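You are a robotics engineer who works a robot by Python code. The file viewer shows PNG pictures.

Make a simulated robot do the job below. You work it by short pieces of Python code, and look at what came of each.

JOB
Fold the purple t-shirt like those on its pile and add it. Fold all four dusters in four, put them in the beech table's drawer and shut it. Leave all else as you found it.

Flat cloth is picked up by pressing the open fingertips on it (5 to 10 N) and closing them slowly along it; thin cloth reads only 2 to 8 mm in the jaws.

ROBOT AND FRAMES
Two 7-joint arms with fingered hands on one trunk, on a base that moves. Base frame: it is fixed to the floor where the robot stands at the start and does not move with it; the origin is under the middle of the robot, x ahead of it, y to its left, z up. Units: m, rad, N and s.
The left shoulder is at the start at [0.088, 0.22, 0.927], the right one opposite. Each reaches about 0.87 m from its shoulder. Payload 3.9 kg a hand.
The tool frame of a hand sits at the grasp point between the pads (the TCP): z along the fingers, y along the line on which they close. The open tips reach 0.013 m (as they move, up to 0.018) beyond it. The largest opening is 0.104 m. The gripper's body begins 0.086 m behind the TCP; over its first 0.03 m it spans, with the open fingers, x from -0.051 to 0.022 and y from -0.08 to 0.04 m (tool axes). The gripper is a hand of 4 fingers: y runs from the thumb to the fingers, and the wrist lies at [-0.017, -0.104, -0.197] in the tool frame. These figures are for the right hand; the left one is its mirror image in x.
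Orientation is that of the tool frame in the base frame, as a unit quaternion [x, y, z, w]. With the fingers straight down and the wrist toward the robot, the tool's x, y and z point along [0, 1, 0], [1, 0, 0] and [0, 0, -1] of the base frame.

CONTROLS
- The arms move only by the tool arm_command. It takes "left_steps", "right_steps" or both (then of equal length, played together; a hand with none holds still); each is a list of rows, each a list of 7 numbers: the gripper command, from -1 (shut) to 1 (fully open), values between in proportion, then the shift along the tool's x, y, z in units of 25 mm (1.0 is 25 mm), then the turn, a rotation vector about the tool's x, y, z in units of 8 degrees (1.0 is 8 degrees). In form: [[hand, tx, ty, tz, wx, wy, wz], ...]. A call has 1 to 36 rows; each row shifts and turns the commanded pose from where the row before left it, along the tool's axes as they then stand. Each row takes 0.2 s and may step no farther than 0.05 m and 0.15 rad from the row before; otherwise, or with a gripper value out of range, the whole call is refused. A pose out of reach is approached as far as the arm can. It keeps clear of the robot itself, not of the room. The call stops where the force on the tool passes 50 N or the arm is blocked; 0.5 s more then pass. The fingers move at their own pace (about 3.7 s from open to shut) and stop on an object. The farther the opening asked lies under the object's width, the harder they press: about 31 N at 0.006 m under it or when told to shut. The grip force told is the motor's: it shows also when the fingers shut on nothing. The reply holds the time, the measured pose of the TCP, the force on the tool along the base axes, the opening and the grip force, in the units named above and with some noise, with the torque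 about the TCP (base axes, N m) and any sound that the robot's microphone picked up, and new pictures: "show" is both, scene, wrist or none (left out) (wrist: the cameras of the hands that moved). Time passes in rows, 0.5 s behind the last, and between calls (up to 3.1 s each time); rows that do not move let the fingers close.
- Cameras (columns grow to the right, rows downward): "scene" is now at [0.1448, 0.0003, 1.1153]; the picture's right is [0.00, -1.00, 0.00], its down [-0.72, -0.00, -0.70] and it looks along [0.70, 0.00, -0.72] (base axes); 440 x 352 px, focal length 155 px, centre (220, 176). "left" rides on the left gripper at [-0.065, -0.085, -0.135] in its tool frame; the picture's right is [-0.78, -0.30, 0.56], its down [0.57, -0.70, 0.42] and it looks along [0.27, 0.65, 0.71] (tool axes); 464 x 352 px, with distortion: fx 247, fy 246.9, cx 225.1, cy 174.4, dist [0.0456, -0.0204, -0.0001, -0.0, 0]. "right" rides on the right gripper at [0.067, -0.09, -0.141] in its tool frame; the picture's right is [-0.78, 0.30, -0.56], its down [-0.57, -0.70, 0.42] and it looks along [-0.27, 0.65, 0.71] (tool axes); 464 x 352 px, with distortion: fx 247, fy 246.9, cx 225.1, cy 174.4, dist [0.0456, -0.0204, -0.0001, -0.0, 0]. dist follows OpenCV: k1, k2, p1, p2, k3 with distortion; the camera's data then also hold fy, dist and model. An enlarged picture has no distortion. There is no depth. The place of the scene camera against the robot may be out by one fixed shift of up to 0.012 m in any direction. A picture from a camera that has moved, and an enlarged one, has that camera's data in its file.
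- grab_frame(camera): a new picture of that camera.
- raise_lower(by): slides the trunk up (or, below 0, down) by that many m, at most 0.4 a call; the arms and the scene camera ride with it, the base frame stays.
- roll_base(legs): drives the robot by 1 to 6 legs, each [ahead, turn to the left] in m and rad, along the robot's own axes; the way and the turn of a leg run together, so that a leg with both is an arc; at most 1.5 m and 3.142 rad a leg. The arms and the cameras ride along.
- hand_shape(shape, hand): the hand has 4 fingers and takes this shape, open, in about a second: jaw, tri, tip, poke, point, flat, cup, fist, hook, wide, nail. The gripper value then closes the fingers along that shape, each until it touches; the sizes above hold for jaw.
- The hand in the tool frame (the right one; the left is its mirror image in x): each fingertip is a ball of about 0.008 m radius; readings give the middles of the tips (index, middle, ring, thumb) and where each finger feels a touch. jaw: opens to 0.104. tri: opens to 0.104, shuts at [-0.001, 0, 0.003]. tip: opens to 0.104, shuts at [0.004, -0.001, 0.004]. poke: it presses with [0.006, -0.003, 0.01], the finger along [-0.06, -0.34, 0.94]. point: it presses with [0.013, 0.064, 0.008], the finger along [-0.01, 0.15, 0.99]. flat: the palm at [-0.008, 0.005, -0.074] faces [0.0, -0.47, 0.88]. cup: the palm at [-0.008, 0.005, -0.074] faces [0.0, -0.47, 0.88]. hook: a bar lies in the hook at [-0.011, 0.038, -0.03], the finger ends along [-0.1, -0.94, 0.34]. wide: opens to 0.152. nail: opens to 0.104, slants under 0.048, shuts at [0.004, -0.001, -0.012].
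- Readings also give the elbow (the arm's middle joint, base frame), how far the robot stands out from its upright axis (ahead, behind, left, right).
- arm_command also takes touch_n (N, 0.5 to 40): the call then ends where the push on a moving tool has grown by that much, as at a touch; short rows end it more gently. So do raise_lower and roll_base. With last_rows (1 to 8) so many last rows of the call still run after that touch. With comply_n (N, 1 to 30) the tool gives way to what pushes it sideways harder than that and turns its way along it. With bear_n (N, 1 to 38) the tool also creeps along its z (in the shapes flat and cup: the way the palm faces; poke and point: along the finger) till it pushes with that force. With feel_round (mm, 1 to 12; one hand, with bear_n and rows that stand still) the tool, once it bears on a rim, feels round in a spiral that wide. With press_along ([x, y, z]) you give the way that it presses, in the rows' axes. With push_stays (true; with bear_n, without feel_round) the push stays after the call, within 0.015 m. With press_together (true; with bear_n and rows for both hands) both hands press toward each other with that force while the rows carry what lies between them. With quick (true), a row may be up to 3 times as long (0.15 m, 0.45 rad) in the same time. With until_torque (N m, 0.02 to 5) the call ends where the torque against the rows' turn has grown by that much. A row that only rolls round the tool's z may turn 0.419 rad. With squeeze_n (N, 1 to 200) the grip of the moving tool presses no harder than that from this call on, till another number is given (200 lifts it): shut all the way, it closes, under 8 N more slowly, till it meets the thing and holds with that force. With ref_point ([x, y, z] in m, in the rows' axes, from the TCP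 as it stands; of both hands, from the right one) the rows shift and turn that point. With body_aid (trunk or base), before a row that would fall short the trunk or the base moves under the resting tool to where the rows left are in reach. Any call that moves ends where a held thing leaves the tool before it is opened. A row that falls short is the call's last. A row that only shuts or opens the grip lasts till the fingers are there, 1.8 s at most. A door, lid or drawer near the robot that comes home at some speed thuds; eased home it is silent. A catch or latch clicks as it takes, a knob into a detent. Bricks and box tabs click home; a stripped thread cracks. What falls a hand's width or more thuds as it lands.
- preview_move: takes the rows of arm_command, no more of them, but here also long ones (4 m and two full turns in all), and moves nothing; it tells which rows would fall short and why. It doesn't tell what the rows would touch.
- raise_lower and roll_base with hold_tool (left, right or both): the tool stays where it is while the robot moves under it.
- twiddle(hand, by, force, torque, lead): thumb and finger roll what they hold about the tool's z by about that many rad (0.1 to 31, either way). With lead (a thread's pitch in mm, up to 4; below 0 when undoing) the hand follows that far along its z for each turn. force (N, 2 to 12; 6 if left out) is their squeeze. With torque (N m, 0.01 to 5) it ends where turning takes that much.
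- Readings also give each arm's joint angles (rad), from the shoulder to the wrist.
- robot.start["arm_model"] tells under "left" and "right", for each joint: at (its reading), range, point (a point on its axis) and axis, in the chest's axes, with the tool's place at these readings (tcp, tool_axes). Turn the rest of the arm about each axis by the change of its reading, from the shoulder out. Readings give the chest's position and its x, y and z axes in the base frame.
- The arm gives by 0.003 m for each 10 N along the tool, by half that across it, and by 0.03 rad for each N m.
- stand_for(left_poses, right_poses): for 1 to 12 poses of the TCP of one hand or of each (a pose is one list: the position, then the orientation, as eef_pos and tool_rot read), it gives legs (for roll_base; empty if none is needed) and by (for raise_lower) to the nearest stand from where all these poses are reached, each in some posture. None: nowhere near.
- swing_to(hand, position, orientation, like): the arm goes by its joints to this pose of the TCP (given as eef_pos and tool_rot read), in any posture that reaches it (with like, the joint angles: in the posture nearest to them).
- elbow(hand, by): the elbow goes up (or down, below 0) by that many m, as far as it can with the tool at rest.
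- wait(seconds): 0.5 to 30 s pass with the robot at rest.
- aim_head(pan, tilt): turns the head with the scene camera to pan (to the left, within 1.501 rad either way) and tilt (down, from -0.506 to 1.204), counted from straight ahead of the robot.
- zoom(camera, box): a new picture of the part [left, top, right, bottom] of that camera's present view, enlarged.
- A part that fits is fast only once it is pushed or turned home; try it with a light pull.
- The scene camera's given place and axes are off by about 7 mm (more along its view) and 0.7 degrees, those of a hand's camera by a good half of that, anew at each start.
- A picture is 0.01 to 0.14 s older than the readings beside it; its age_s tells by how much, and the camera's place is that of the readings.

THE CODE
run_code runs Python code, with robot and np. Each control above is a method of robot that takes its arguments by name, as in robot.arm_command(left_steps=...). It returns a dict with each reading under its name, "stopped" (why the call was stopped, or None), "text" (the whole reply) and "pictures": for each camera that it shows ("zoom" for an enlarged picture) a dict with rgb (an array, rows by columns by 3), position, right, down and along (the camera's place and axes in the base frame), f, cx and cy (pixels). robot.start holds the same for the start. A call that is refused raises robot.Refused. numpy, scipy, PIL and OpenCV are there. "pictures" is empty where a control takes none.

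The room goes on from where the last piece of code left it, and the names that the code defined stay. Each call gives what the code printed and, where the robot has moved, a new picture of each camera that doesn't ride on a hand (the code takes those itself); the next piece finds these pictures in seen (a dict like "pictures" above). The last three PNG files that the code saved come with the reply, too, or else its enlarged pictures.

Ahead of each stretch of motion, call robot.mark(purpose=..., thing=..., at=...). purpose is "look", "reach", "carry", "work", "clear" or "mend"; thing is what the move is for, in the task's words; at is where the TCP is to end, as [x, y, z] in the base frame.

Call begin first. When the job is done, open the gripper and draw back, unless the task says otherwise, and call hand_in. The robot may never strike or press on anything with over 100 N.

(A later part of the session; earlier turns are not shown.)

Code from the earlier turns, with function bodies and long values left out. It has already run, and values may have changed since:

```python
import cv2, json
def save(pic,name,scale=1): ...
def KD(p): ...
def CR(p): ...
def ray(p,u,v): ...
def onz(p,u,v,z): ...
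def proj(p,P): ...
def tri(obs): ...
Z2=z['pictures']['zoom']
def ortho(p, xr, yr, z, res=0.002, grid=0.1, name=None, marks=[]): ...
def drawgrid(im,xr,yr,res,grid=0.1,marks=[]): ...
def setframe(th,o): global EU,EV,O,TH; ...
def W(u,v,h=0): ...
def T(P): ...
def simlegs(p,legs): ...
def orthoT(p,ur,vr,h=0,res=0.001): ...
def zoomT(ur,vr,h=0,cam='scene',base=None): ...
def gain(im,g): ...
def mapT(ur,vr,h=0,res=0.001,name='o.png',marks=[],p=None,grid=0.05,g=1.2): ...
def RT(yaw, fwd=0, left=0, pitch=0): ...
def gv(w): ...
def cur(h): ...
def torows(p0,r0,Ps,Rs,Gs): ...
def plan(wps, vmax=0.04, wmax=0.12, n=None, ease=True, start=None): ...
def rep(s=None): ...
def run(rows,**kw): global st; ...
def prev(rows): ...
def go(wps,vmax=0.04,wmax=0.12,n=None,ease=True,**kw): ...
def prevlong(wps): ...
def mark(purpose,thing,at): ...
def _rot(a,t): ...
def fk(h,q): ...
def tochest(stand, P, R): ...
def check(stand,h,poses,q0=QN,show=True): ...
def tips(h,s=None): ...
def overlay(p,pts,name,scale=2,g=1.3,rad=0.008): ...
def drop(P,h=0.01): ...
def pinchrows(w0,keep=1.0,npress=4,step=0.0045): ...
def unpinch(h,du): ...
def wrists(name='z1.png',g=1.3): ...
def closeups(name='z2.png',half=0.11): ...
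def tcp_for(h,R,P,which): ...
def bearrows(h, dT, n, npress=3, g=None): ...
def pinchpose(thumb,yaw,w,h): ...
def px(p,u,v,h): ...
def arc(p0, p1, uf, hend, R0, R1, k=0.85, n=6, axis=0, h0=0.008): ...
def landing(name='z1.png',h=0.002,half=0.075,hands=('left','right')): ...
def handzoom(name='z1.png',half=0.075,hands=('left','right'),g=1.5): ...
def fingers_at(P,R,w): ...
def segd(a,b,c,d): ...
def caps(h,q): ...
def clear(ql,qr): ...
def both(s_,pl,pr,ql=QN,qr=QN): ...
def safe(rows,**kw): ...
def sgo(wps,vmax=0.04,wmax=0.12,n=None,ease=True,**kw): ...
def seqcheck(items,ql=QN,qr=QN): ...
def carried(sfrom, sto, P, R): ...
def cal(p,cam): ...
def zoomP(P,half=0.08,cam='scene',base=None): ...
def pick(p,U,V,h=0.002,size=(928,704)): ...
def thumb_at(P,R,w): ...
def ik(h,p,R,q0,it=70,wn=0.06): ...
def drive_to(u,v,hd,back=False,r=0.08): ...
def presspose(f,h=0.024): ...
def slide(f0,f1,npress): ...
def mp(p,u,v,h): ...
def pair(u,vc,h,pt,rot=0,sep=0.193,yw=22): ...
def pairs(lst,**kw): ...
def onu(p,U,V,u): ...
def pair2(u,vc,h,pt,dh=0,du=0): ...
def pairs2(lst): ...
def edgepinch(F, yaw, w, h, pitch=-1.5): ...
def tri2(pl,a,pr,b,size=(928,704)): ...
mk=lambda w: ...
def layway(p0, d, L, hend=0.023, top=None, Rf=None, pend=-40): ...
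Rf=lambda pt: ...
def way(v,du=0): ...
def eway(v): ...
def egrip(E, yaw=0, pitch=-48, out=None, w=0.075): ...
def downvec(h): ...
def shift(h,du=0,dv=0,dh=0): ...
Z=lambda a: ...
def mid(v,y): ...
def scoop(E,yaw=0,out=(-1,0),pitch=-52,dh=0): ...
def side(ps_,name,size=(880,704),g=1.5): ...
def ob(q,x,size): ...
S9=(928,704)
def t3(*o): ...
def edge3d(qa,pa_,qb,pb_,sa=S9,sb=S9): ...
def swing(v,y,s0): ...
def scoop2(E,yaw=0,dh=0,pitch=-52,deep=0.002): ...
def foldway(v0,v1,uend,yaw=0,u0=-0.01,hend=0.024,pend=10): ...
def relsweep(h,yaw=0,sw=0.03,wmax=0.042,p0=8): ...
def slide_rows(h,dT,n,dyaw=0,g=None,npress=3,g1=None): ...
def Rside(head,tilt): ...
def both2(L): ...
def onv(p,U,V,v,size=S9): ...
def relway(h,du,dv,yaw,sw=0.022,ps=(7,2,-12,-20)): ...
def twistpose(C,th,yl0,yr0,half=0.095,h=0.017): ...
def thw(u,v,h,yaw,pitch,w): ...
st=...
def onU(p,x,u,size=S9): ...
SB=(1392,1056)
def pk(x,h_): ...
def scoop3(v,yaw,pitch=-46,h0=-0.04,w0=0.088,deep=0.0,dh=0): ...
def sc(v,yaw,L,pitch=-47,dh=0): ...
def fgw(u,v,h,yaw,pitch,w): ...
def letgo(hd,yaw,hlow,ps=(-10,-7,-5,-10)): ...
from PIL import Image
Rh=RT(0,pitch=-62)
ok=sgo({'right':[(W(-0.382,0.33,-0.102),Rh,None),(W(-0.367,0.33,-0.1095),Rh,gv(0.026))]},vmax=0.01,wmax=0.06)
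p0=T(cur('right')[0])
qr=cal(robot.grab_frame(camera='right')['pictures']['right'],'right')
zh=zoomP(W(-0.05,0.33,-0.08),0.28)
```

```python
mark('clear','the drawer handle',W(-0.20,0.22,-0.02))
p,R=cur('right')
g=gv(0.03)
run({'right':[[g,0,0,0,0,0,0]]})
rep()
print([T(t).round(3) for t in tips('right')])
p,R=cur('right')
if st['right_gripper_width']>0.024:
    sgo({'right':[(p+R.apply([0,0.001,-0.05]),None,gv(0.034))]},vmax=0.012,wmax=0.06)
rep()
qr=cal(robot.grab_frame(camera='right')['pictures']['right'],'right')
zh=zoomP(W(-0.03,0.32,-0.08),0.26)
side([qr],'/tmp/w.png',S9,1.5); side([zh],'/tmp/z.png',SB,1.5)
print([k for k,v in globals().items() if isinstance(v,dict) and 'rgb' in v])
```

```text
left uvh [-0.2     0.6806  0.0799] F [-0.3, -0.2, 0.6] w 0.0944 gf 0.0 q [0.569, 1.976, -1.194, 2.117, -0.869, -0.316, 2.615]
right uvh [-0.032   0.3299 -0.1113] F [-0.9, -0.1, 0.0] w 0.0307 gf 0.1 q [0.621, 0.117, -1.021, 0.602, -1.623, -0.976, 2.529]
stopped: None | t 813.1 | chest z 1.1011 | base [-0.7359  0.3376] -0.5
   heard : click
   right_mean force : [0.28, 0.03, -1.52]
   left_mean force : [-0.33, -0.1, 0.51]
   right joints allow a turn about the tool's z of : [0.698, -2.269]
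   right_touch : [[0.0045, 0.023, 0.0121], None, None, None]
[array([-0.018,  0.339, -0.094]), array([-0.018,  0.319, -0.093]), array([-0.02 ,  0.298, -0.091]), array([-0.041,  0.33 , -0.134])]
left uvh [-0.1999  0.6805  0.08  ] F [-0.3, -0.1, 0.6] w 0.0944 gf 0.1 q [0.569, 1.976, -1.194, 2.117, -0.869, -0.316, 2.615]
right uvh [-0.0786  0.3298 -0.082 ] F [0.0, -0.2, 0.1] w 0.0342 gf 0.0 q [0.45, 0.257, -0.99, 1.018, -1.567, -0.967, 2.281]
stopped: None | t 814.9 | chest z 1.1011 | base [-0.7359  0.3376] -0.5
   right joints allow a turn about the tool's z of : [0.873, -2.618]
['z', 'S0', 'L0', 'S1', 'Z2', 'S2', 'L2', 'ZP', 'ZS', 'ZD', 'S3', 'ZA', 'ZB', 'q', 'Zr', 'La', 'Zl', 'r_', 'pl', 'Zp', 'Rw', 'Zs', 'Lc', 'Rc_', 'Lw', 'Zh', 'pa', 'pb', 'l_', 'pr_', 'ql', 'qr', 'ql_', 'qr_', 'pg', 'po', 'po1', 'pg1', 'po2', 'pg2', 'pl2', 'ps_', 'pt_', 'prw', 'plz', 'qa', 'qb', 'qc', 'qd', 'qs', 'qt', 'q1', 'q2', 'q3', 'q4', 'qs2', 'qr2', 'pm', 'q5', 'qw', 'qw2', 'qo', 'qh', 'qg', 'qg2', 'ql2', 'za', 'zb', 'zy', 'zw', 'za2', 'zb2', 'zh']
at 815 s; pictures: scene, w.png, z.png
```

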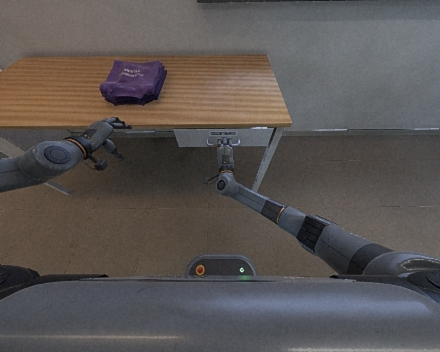

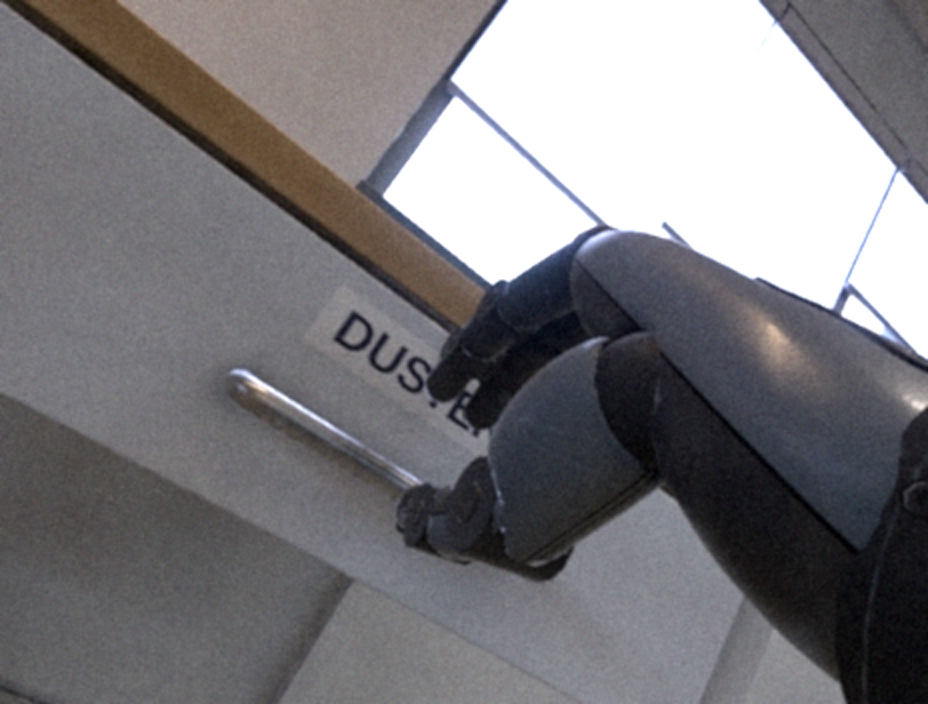

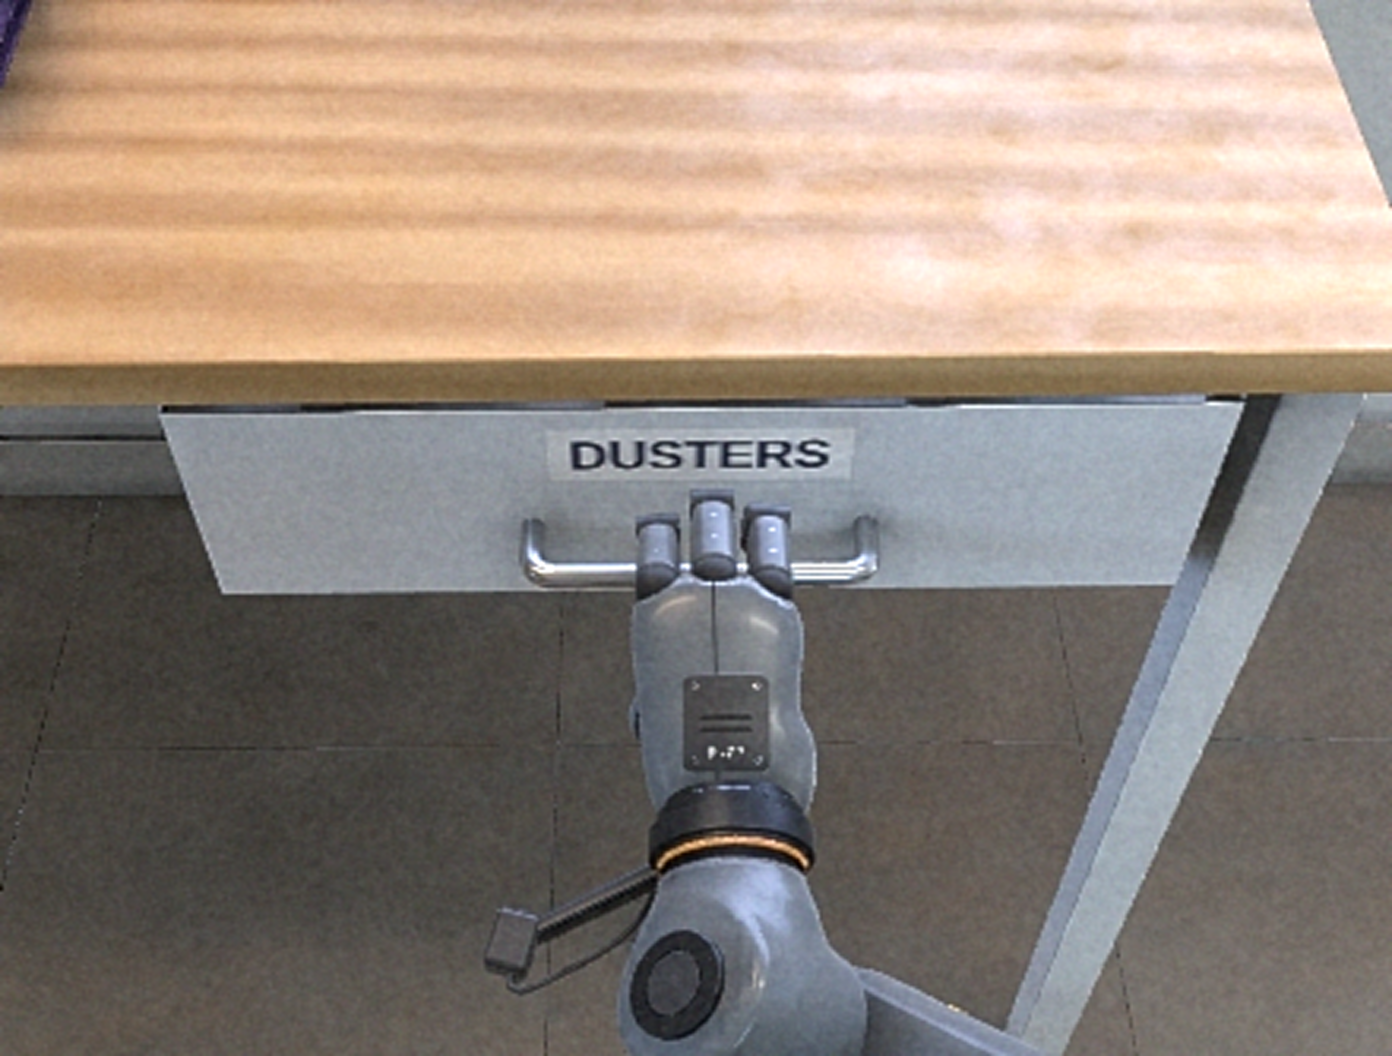

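```python
names=[k for k,v in globals().items() if isinstance(v,dict) and 'rgb' in v]
Pc=W(-0.003,0.32,-0.07)
def projp(q,P):
    d=np.array(P)-np.array(q['position']); zc=d@np.array(q['along'])
    return np.array([q['cx']+q['f']*(d@np.array(q['right']))/zc,q['cy']+q['f']*(d@np.array(q['down']))/zc]),zc
good=[]
for k in names:
    q_=globals()[k]
    try:
        x,zc=projp(q_,Pc); Hh,Ww=q_['rgb'].shape[:2]
        if zc>0 and 0<x[0]<Ww and 0<x[1]<Hh and T(q_['position'])[0]<-0.08:
            print(k,T(q_['position']).round(3),round(q_['f']/zc),x.round()); good.append(k)
    except Exception as e: pass
def faceimg(q_,u=-0.003,vr=(0.62,0.02),hr=(0.03,-0.19),res=0.001):
    vs=np.arange(vr[0],vr[1],-res); hs=np.arange(hr[0],hr[1],-res)
    V,Hs=np.meshgrid(vs,hs); P=W(u,0,0)[None,None]+V[...,None]*(W(u,1,0)-W(u,0,0))+Hs[...,None]*np.array([0,0,1.])
    d=P-np.array(q_['position']); zc=d@np.array(q_['along'])
    X=q_['cx']+q_['f']*(d@np.array(q_['right']))/zc; Y=q_['cy']+q_['f']*(d@np.array(q_['down']))/zc
    return cv2.remap(np.ascontiguousarray(q_['rgb']),X.astype('f4'),Y.astype('f4'),cv2.INTER_CUBIC)
ims=[]
for k in good[:15]:
    im=faceimg(globals()[k]).copy(); cv2.putText(im,k,(5,20),cv2.FONT_HERSHEY_SIMPLEX,0.7,(255,0,0),2); ims.append(im)
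while len(ims)%3: ims.append(np.zeros_like(ims[0]))
Image.fromarray(np.vstack([np.hstack(ims[i:i+3]) for i in range(0,len(ims),3)])).save('/tmp/f.png')
```

```text
z [-0.602  0.34   0.48 ] 706 [229.  76.]
S0 [-0.397  0.292  0.312] 281 [222. 171.]
S1 [-0.421  0.361  0.332] 357 [341. 244.]
Z2 [-0.421  0.361  0.332] 872 [197. 304.]
S2 [-0.421  0.361  0.682] 245 [303. 294.]
ZD [-0.257  0.339  0.612] 462 [219. 276.]
S3 [-0.392  1.359  0.645] 189 [416. 185.]
pl [-0.253  0.457  0.156] 935 [458. 188.]
qr [-0.247  0.396 -0.094] 974 [211. 207.]
qa [-0.602  0.34   0.479] 760 [229. 113.]
qs [-0.602  0.34   0.479] 197 [223. 135.]
pm [-0.331  0.338  0.609] 425 [247. 234.]
qh [-0.321  0.369 -0.043] 2175 [305. 173.]
qg [-0.185  0.321  0.037] 1976 [ 52. 236.]
qg2 [-0.185  0.321  0.037] 3319 [ 36. 314.]
zh [-0.602  0.34   0.48 ] 672 [221. 158.]
at 815 s; pictures: f.png
```

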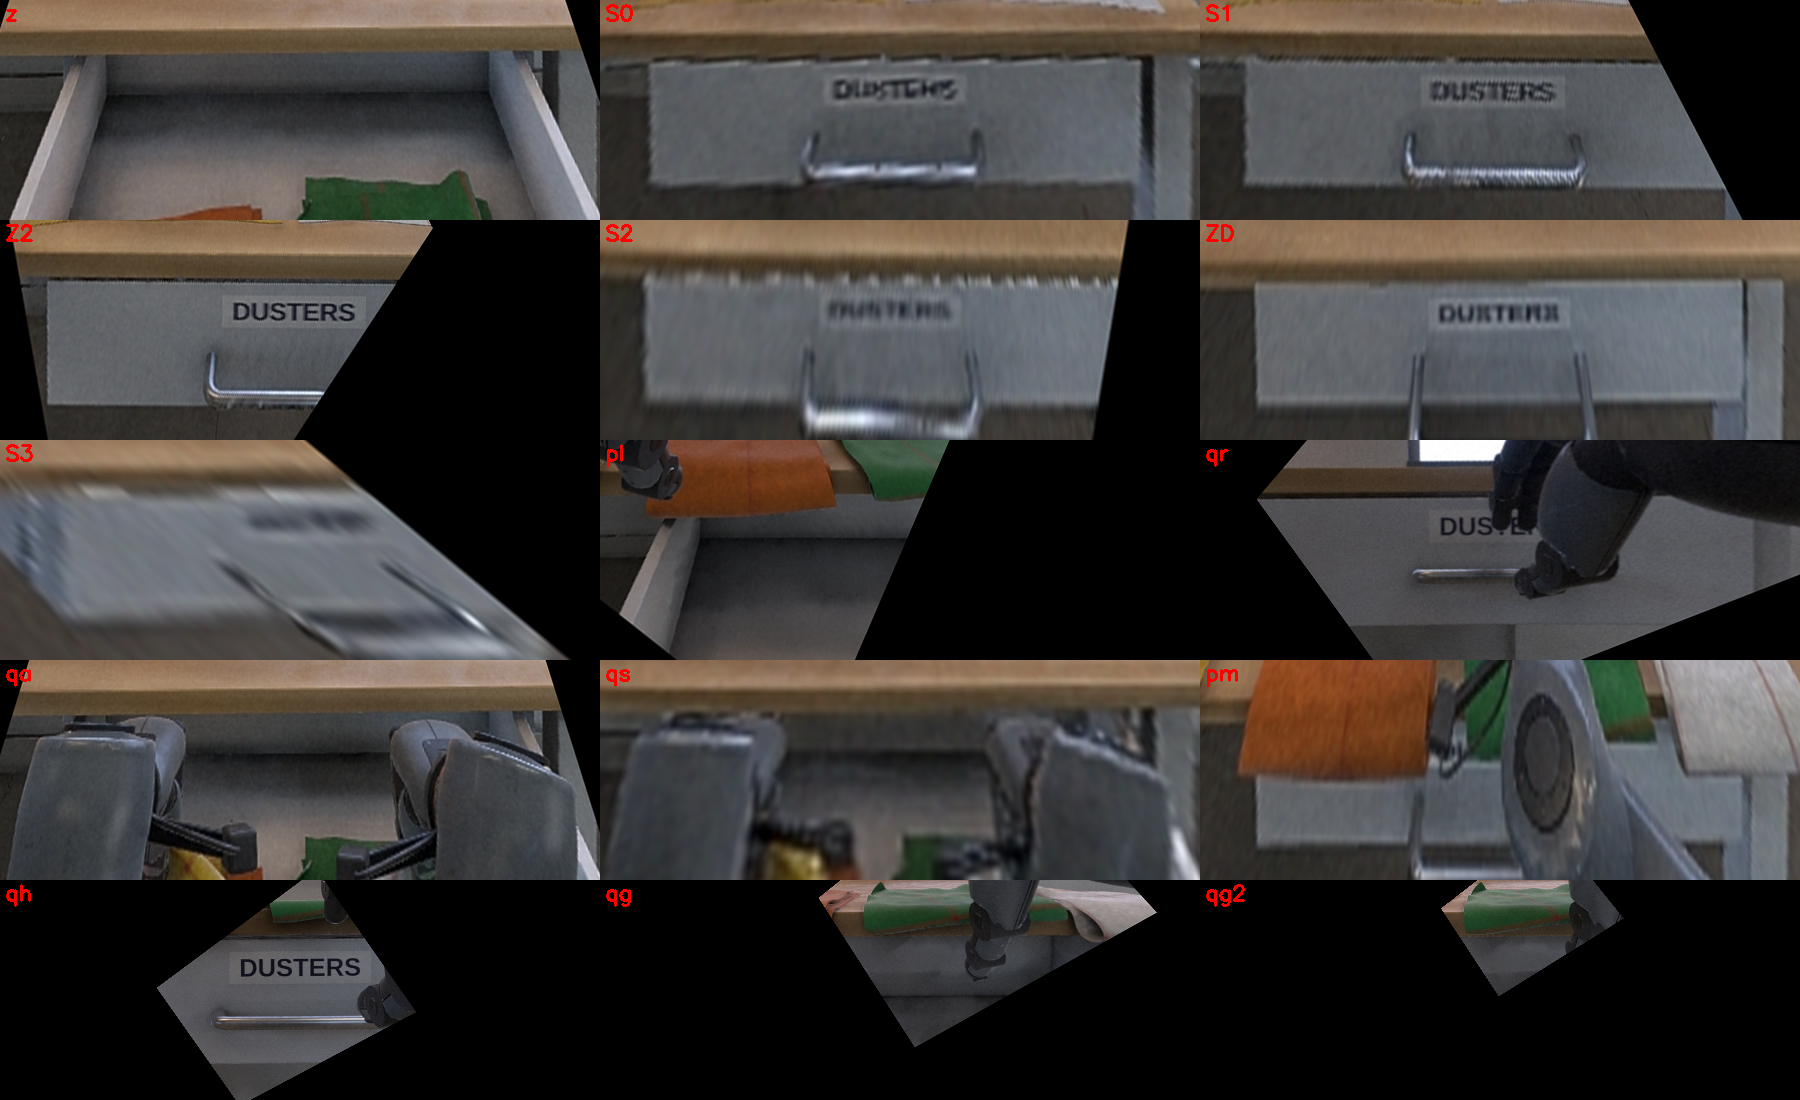

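```python
zn=zoomP(W(-0.003,0.42,-0.06),0.14)
a=faceimg(Z2,vr=(0.60,0.25),hr=(0.02,-0.17),res=0.0004); b=faceimg(zn,vr=(0.60,0.25),hr=(0.02,-0.17),res=0.0004)
Image.fromarray(gain(np.hstack([a,b]),1.5)).save('/tmp/f.png')
for im in (a,b):
    prof=im[:,200:350].astype(float).mean(axis=(1,2)); d=np.abs(np.gradient(cv2.GaussianBlur(prof[:,None],(1,0),sigmaX=0.1,sigmaY=2)[:,0]))
    from scipy.signal import find_peaks
    i,_=find_peaks(d,height=0.8); print((0.02-i*0.0004).round(4))
```

```text
[-0.0024 -0.024  -0.0272 -0.0308 -0.034  -0.1508 -0.1548 -0.1588]
[-0.0004 -0.0244 -0.0296 -0.032  -0.1524]
at 815 s; pictures: f.png
```

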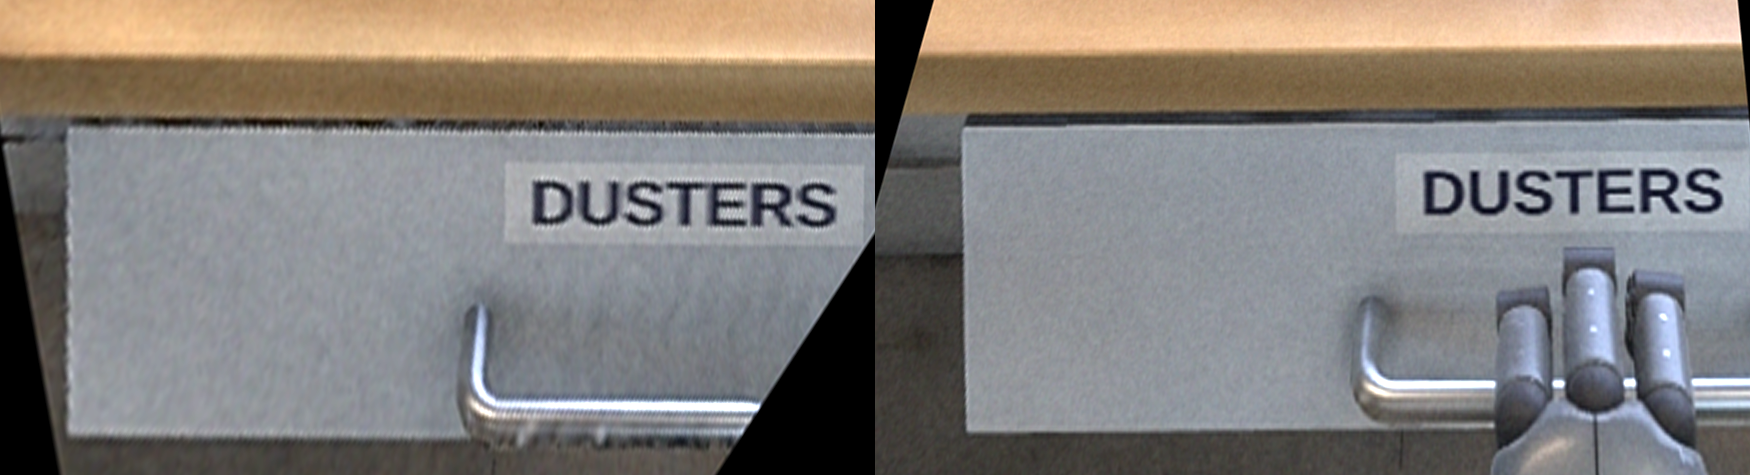

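```python
mark('clear','the shut drawer',W(-0.23,0.17,-0.01))
A={'right':[(W(-0.14,0.29,-0.052),RT(2,pitch=-58),gv(0.06)),(W(-0.23,0.17,-0.01),RT(6,pitch=-50),1.0)]}
sgo(A,vmax=0.03,wmax=0.08)
rep()
zp=zoomP(W(0.28,0.93,0.04),0.24)
zd=zoomP(W(0.0,0.32,-0.07),0.3)
side([zp,zd],'/tmp/z.png',S9,1.3)
qs=robot.grab_frame(camera='scene')['pictures']['scene']
Image.fromarray(qs['rgb']).resize((1320,1056),Image.LANCZOS).save('/tmp/s.png')
```

```text
left uvh [-0.1999  0.6805  0.0802] F [-0.4, -0.2, 0.5] w 0.0944 gf 0.0 q [0.571, 1.977, -1.192, 2.119, -0.869, -0.316, 2.615]
right uvh [-0.2306  0.171  -0.0108] F [-0.3, -0.2, 0.4] w 0.1034 gf 0.1 q [-0.096, 0.99, -0.78, 2.021, -1.29, -0.775, 2.046]
stopped: None | t 817.5 | chest z 1.1008 | base [-0.7359  0.3376] -0.5
   right joints allow a turn about the tool's z of : [2.094, -1.396]
at 817 s; pictures: scene, z.png, s.png
```

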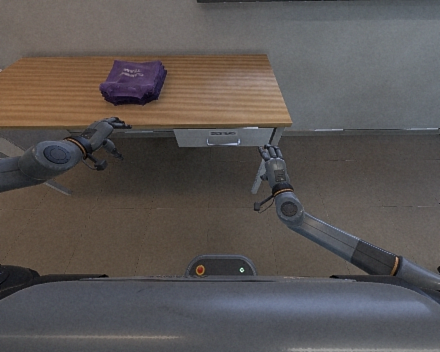

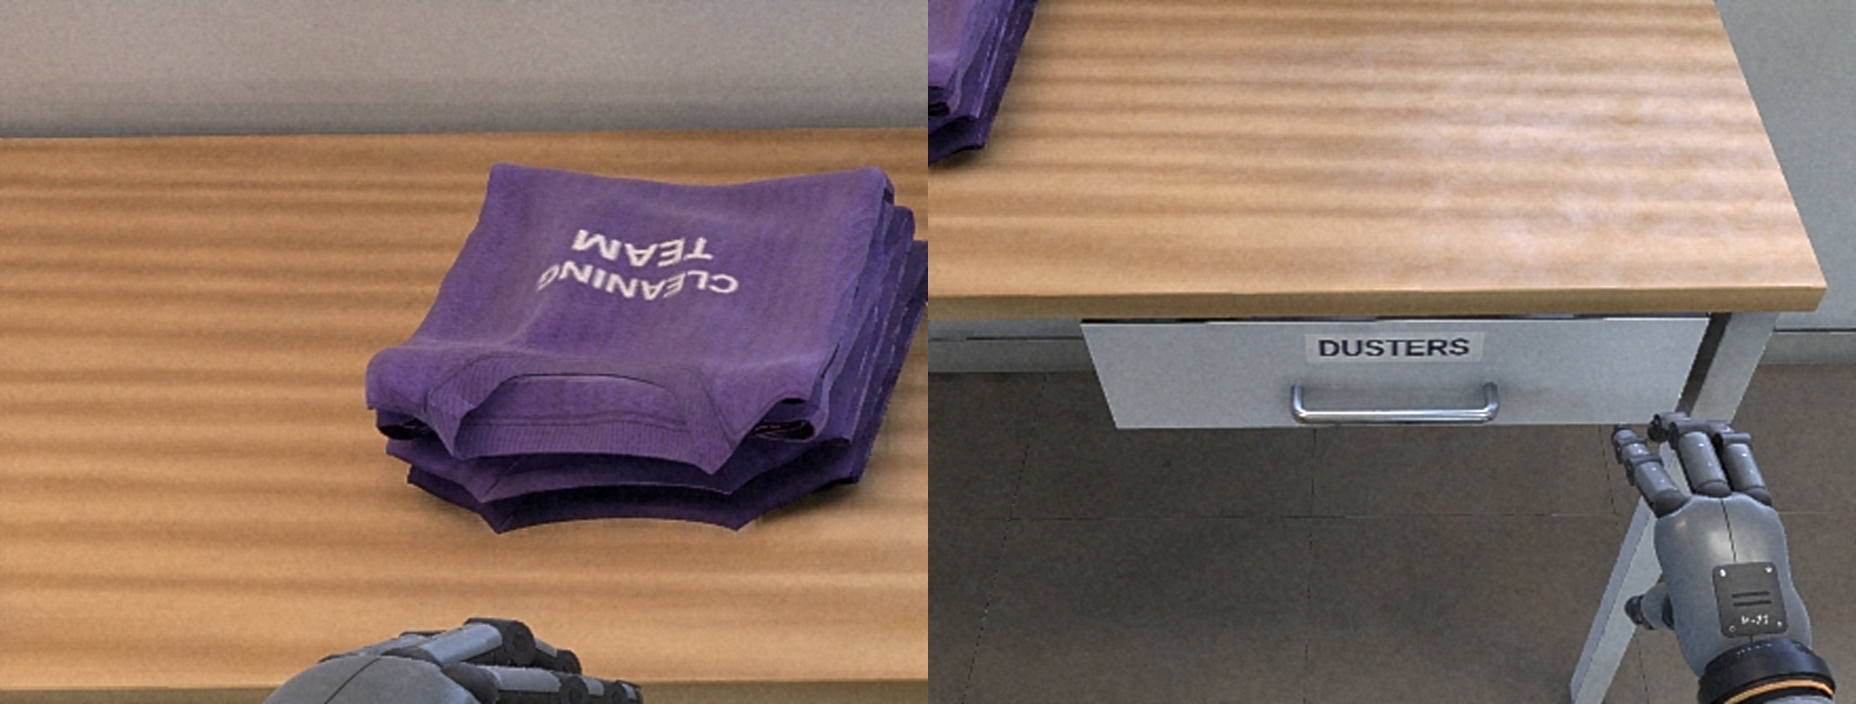

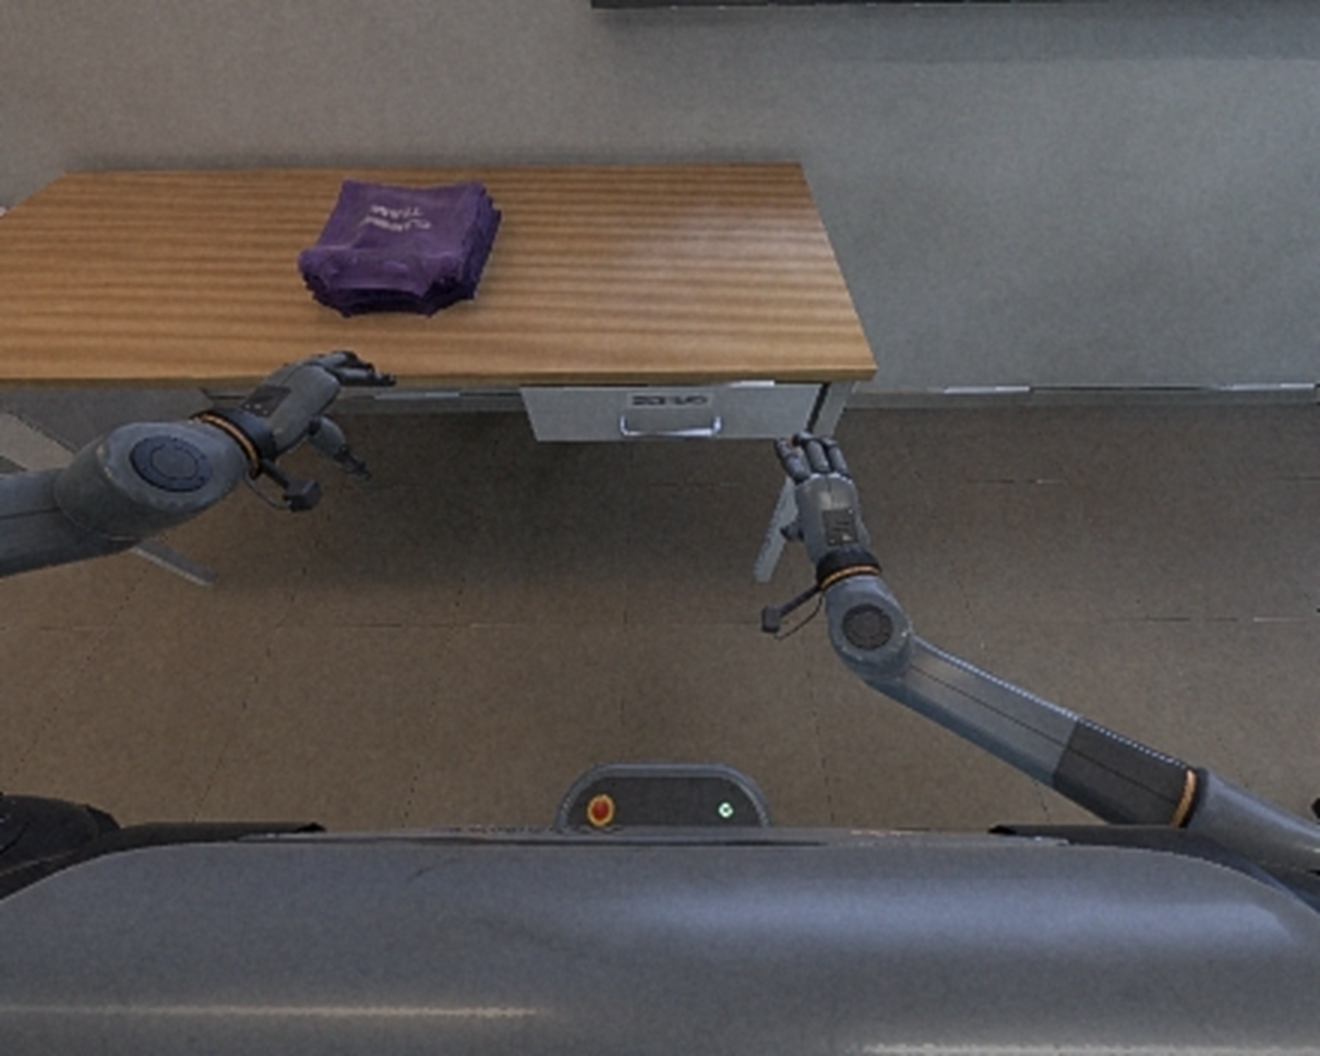

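Request:
hand_in()

```text
Handed in.
```

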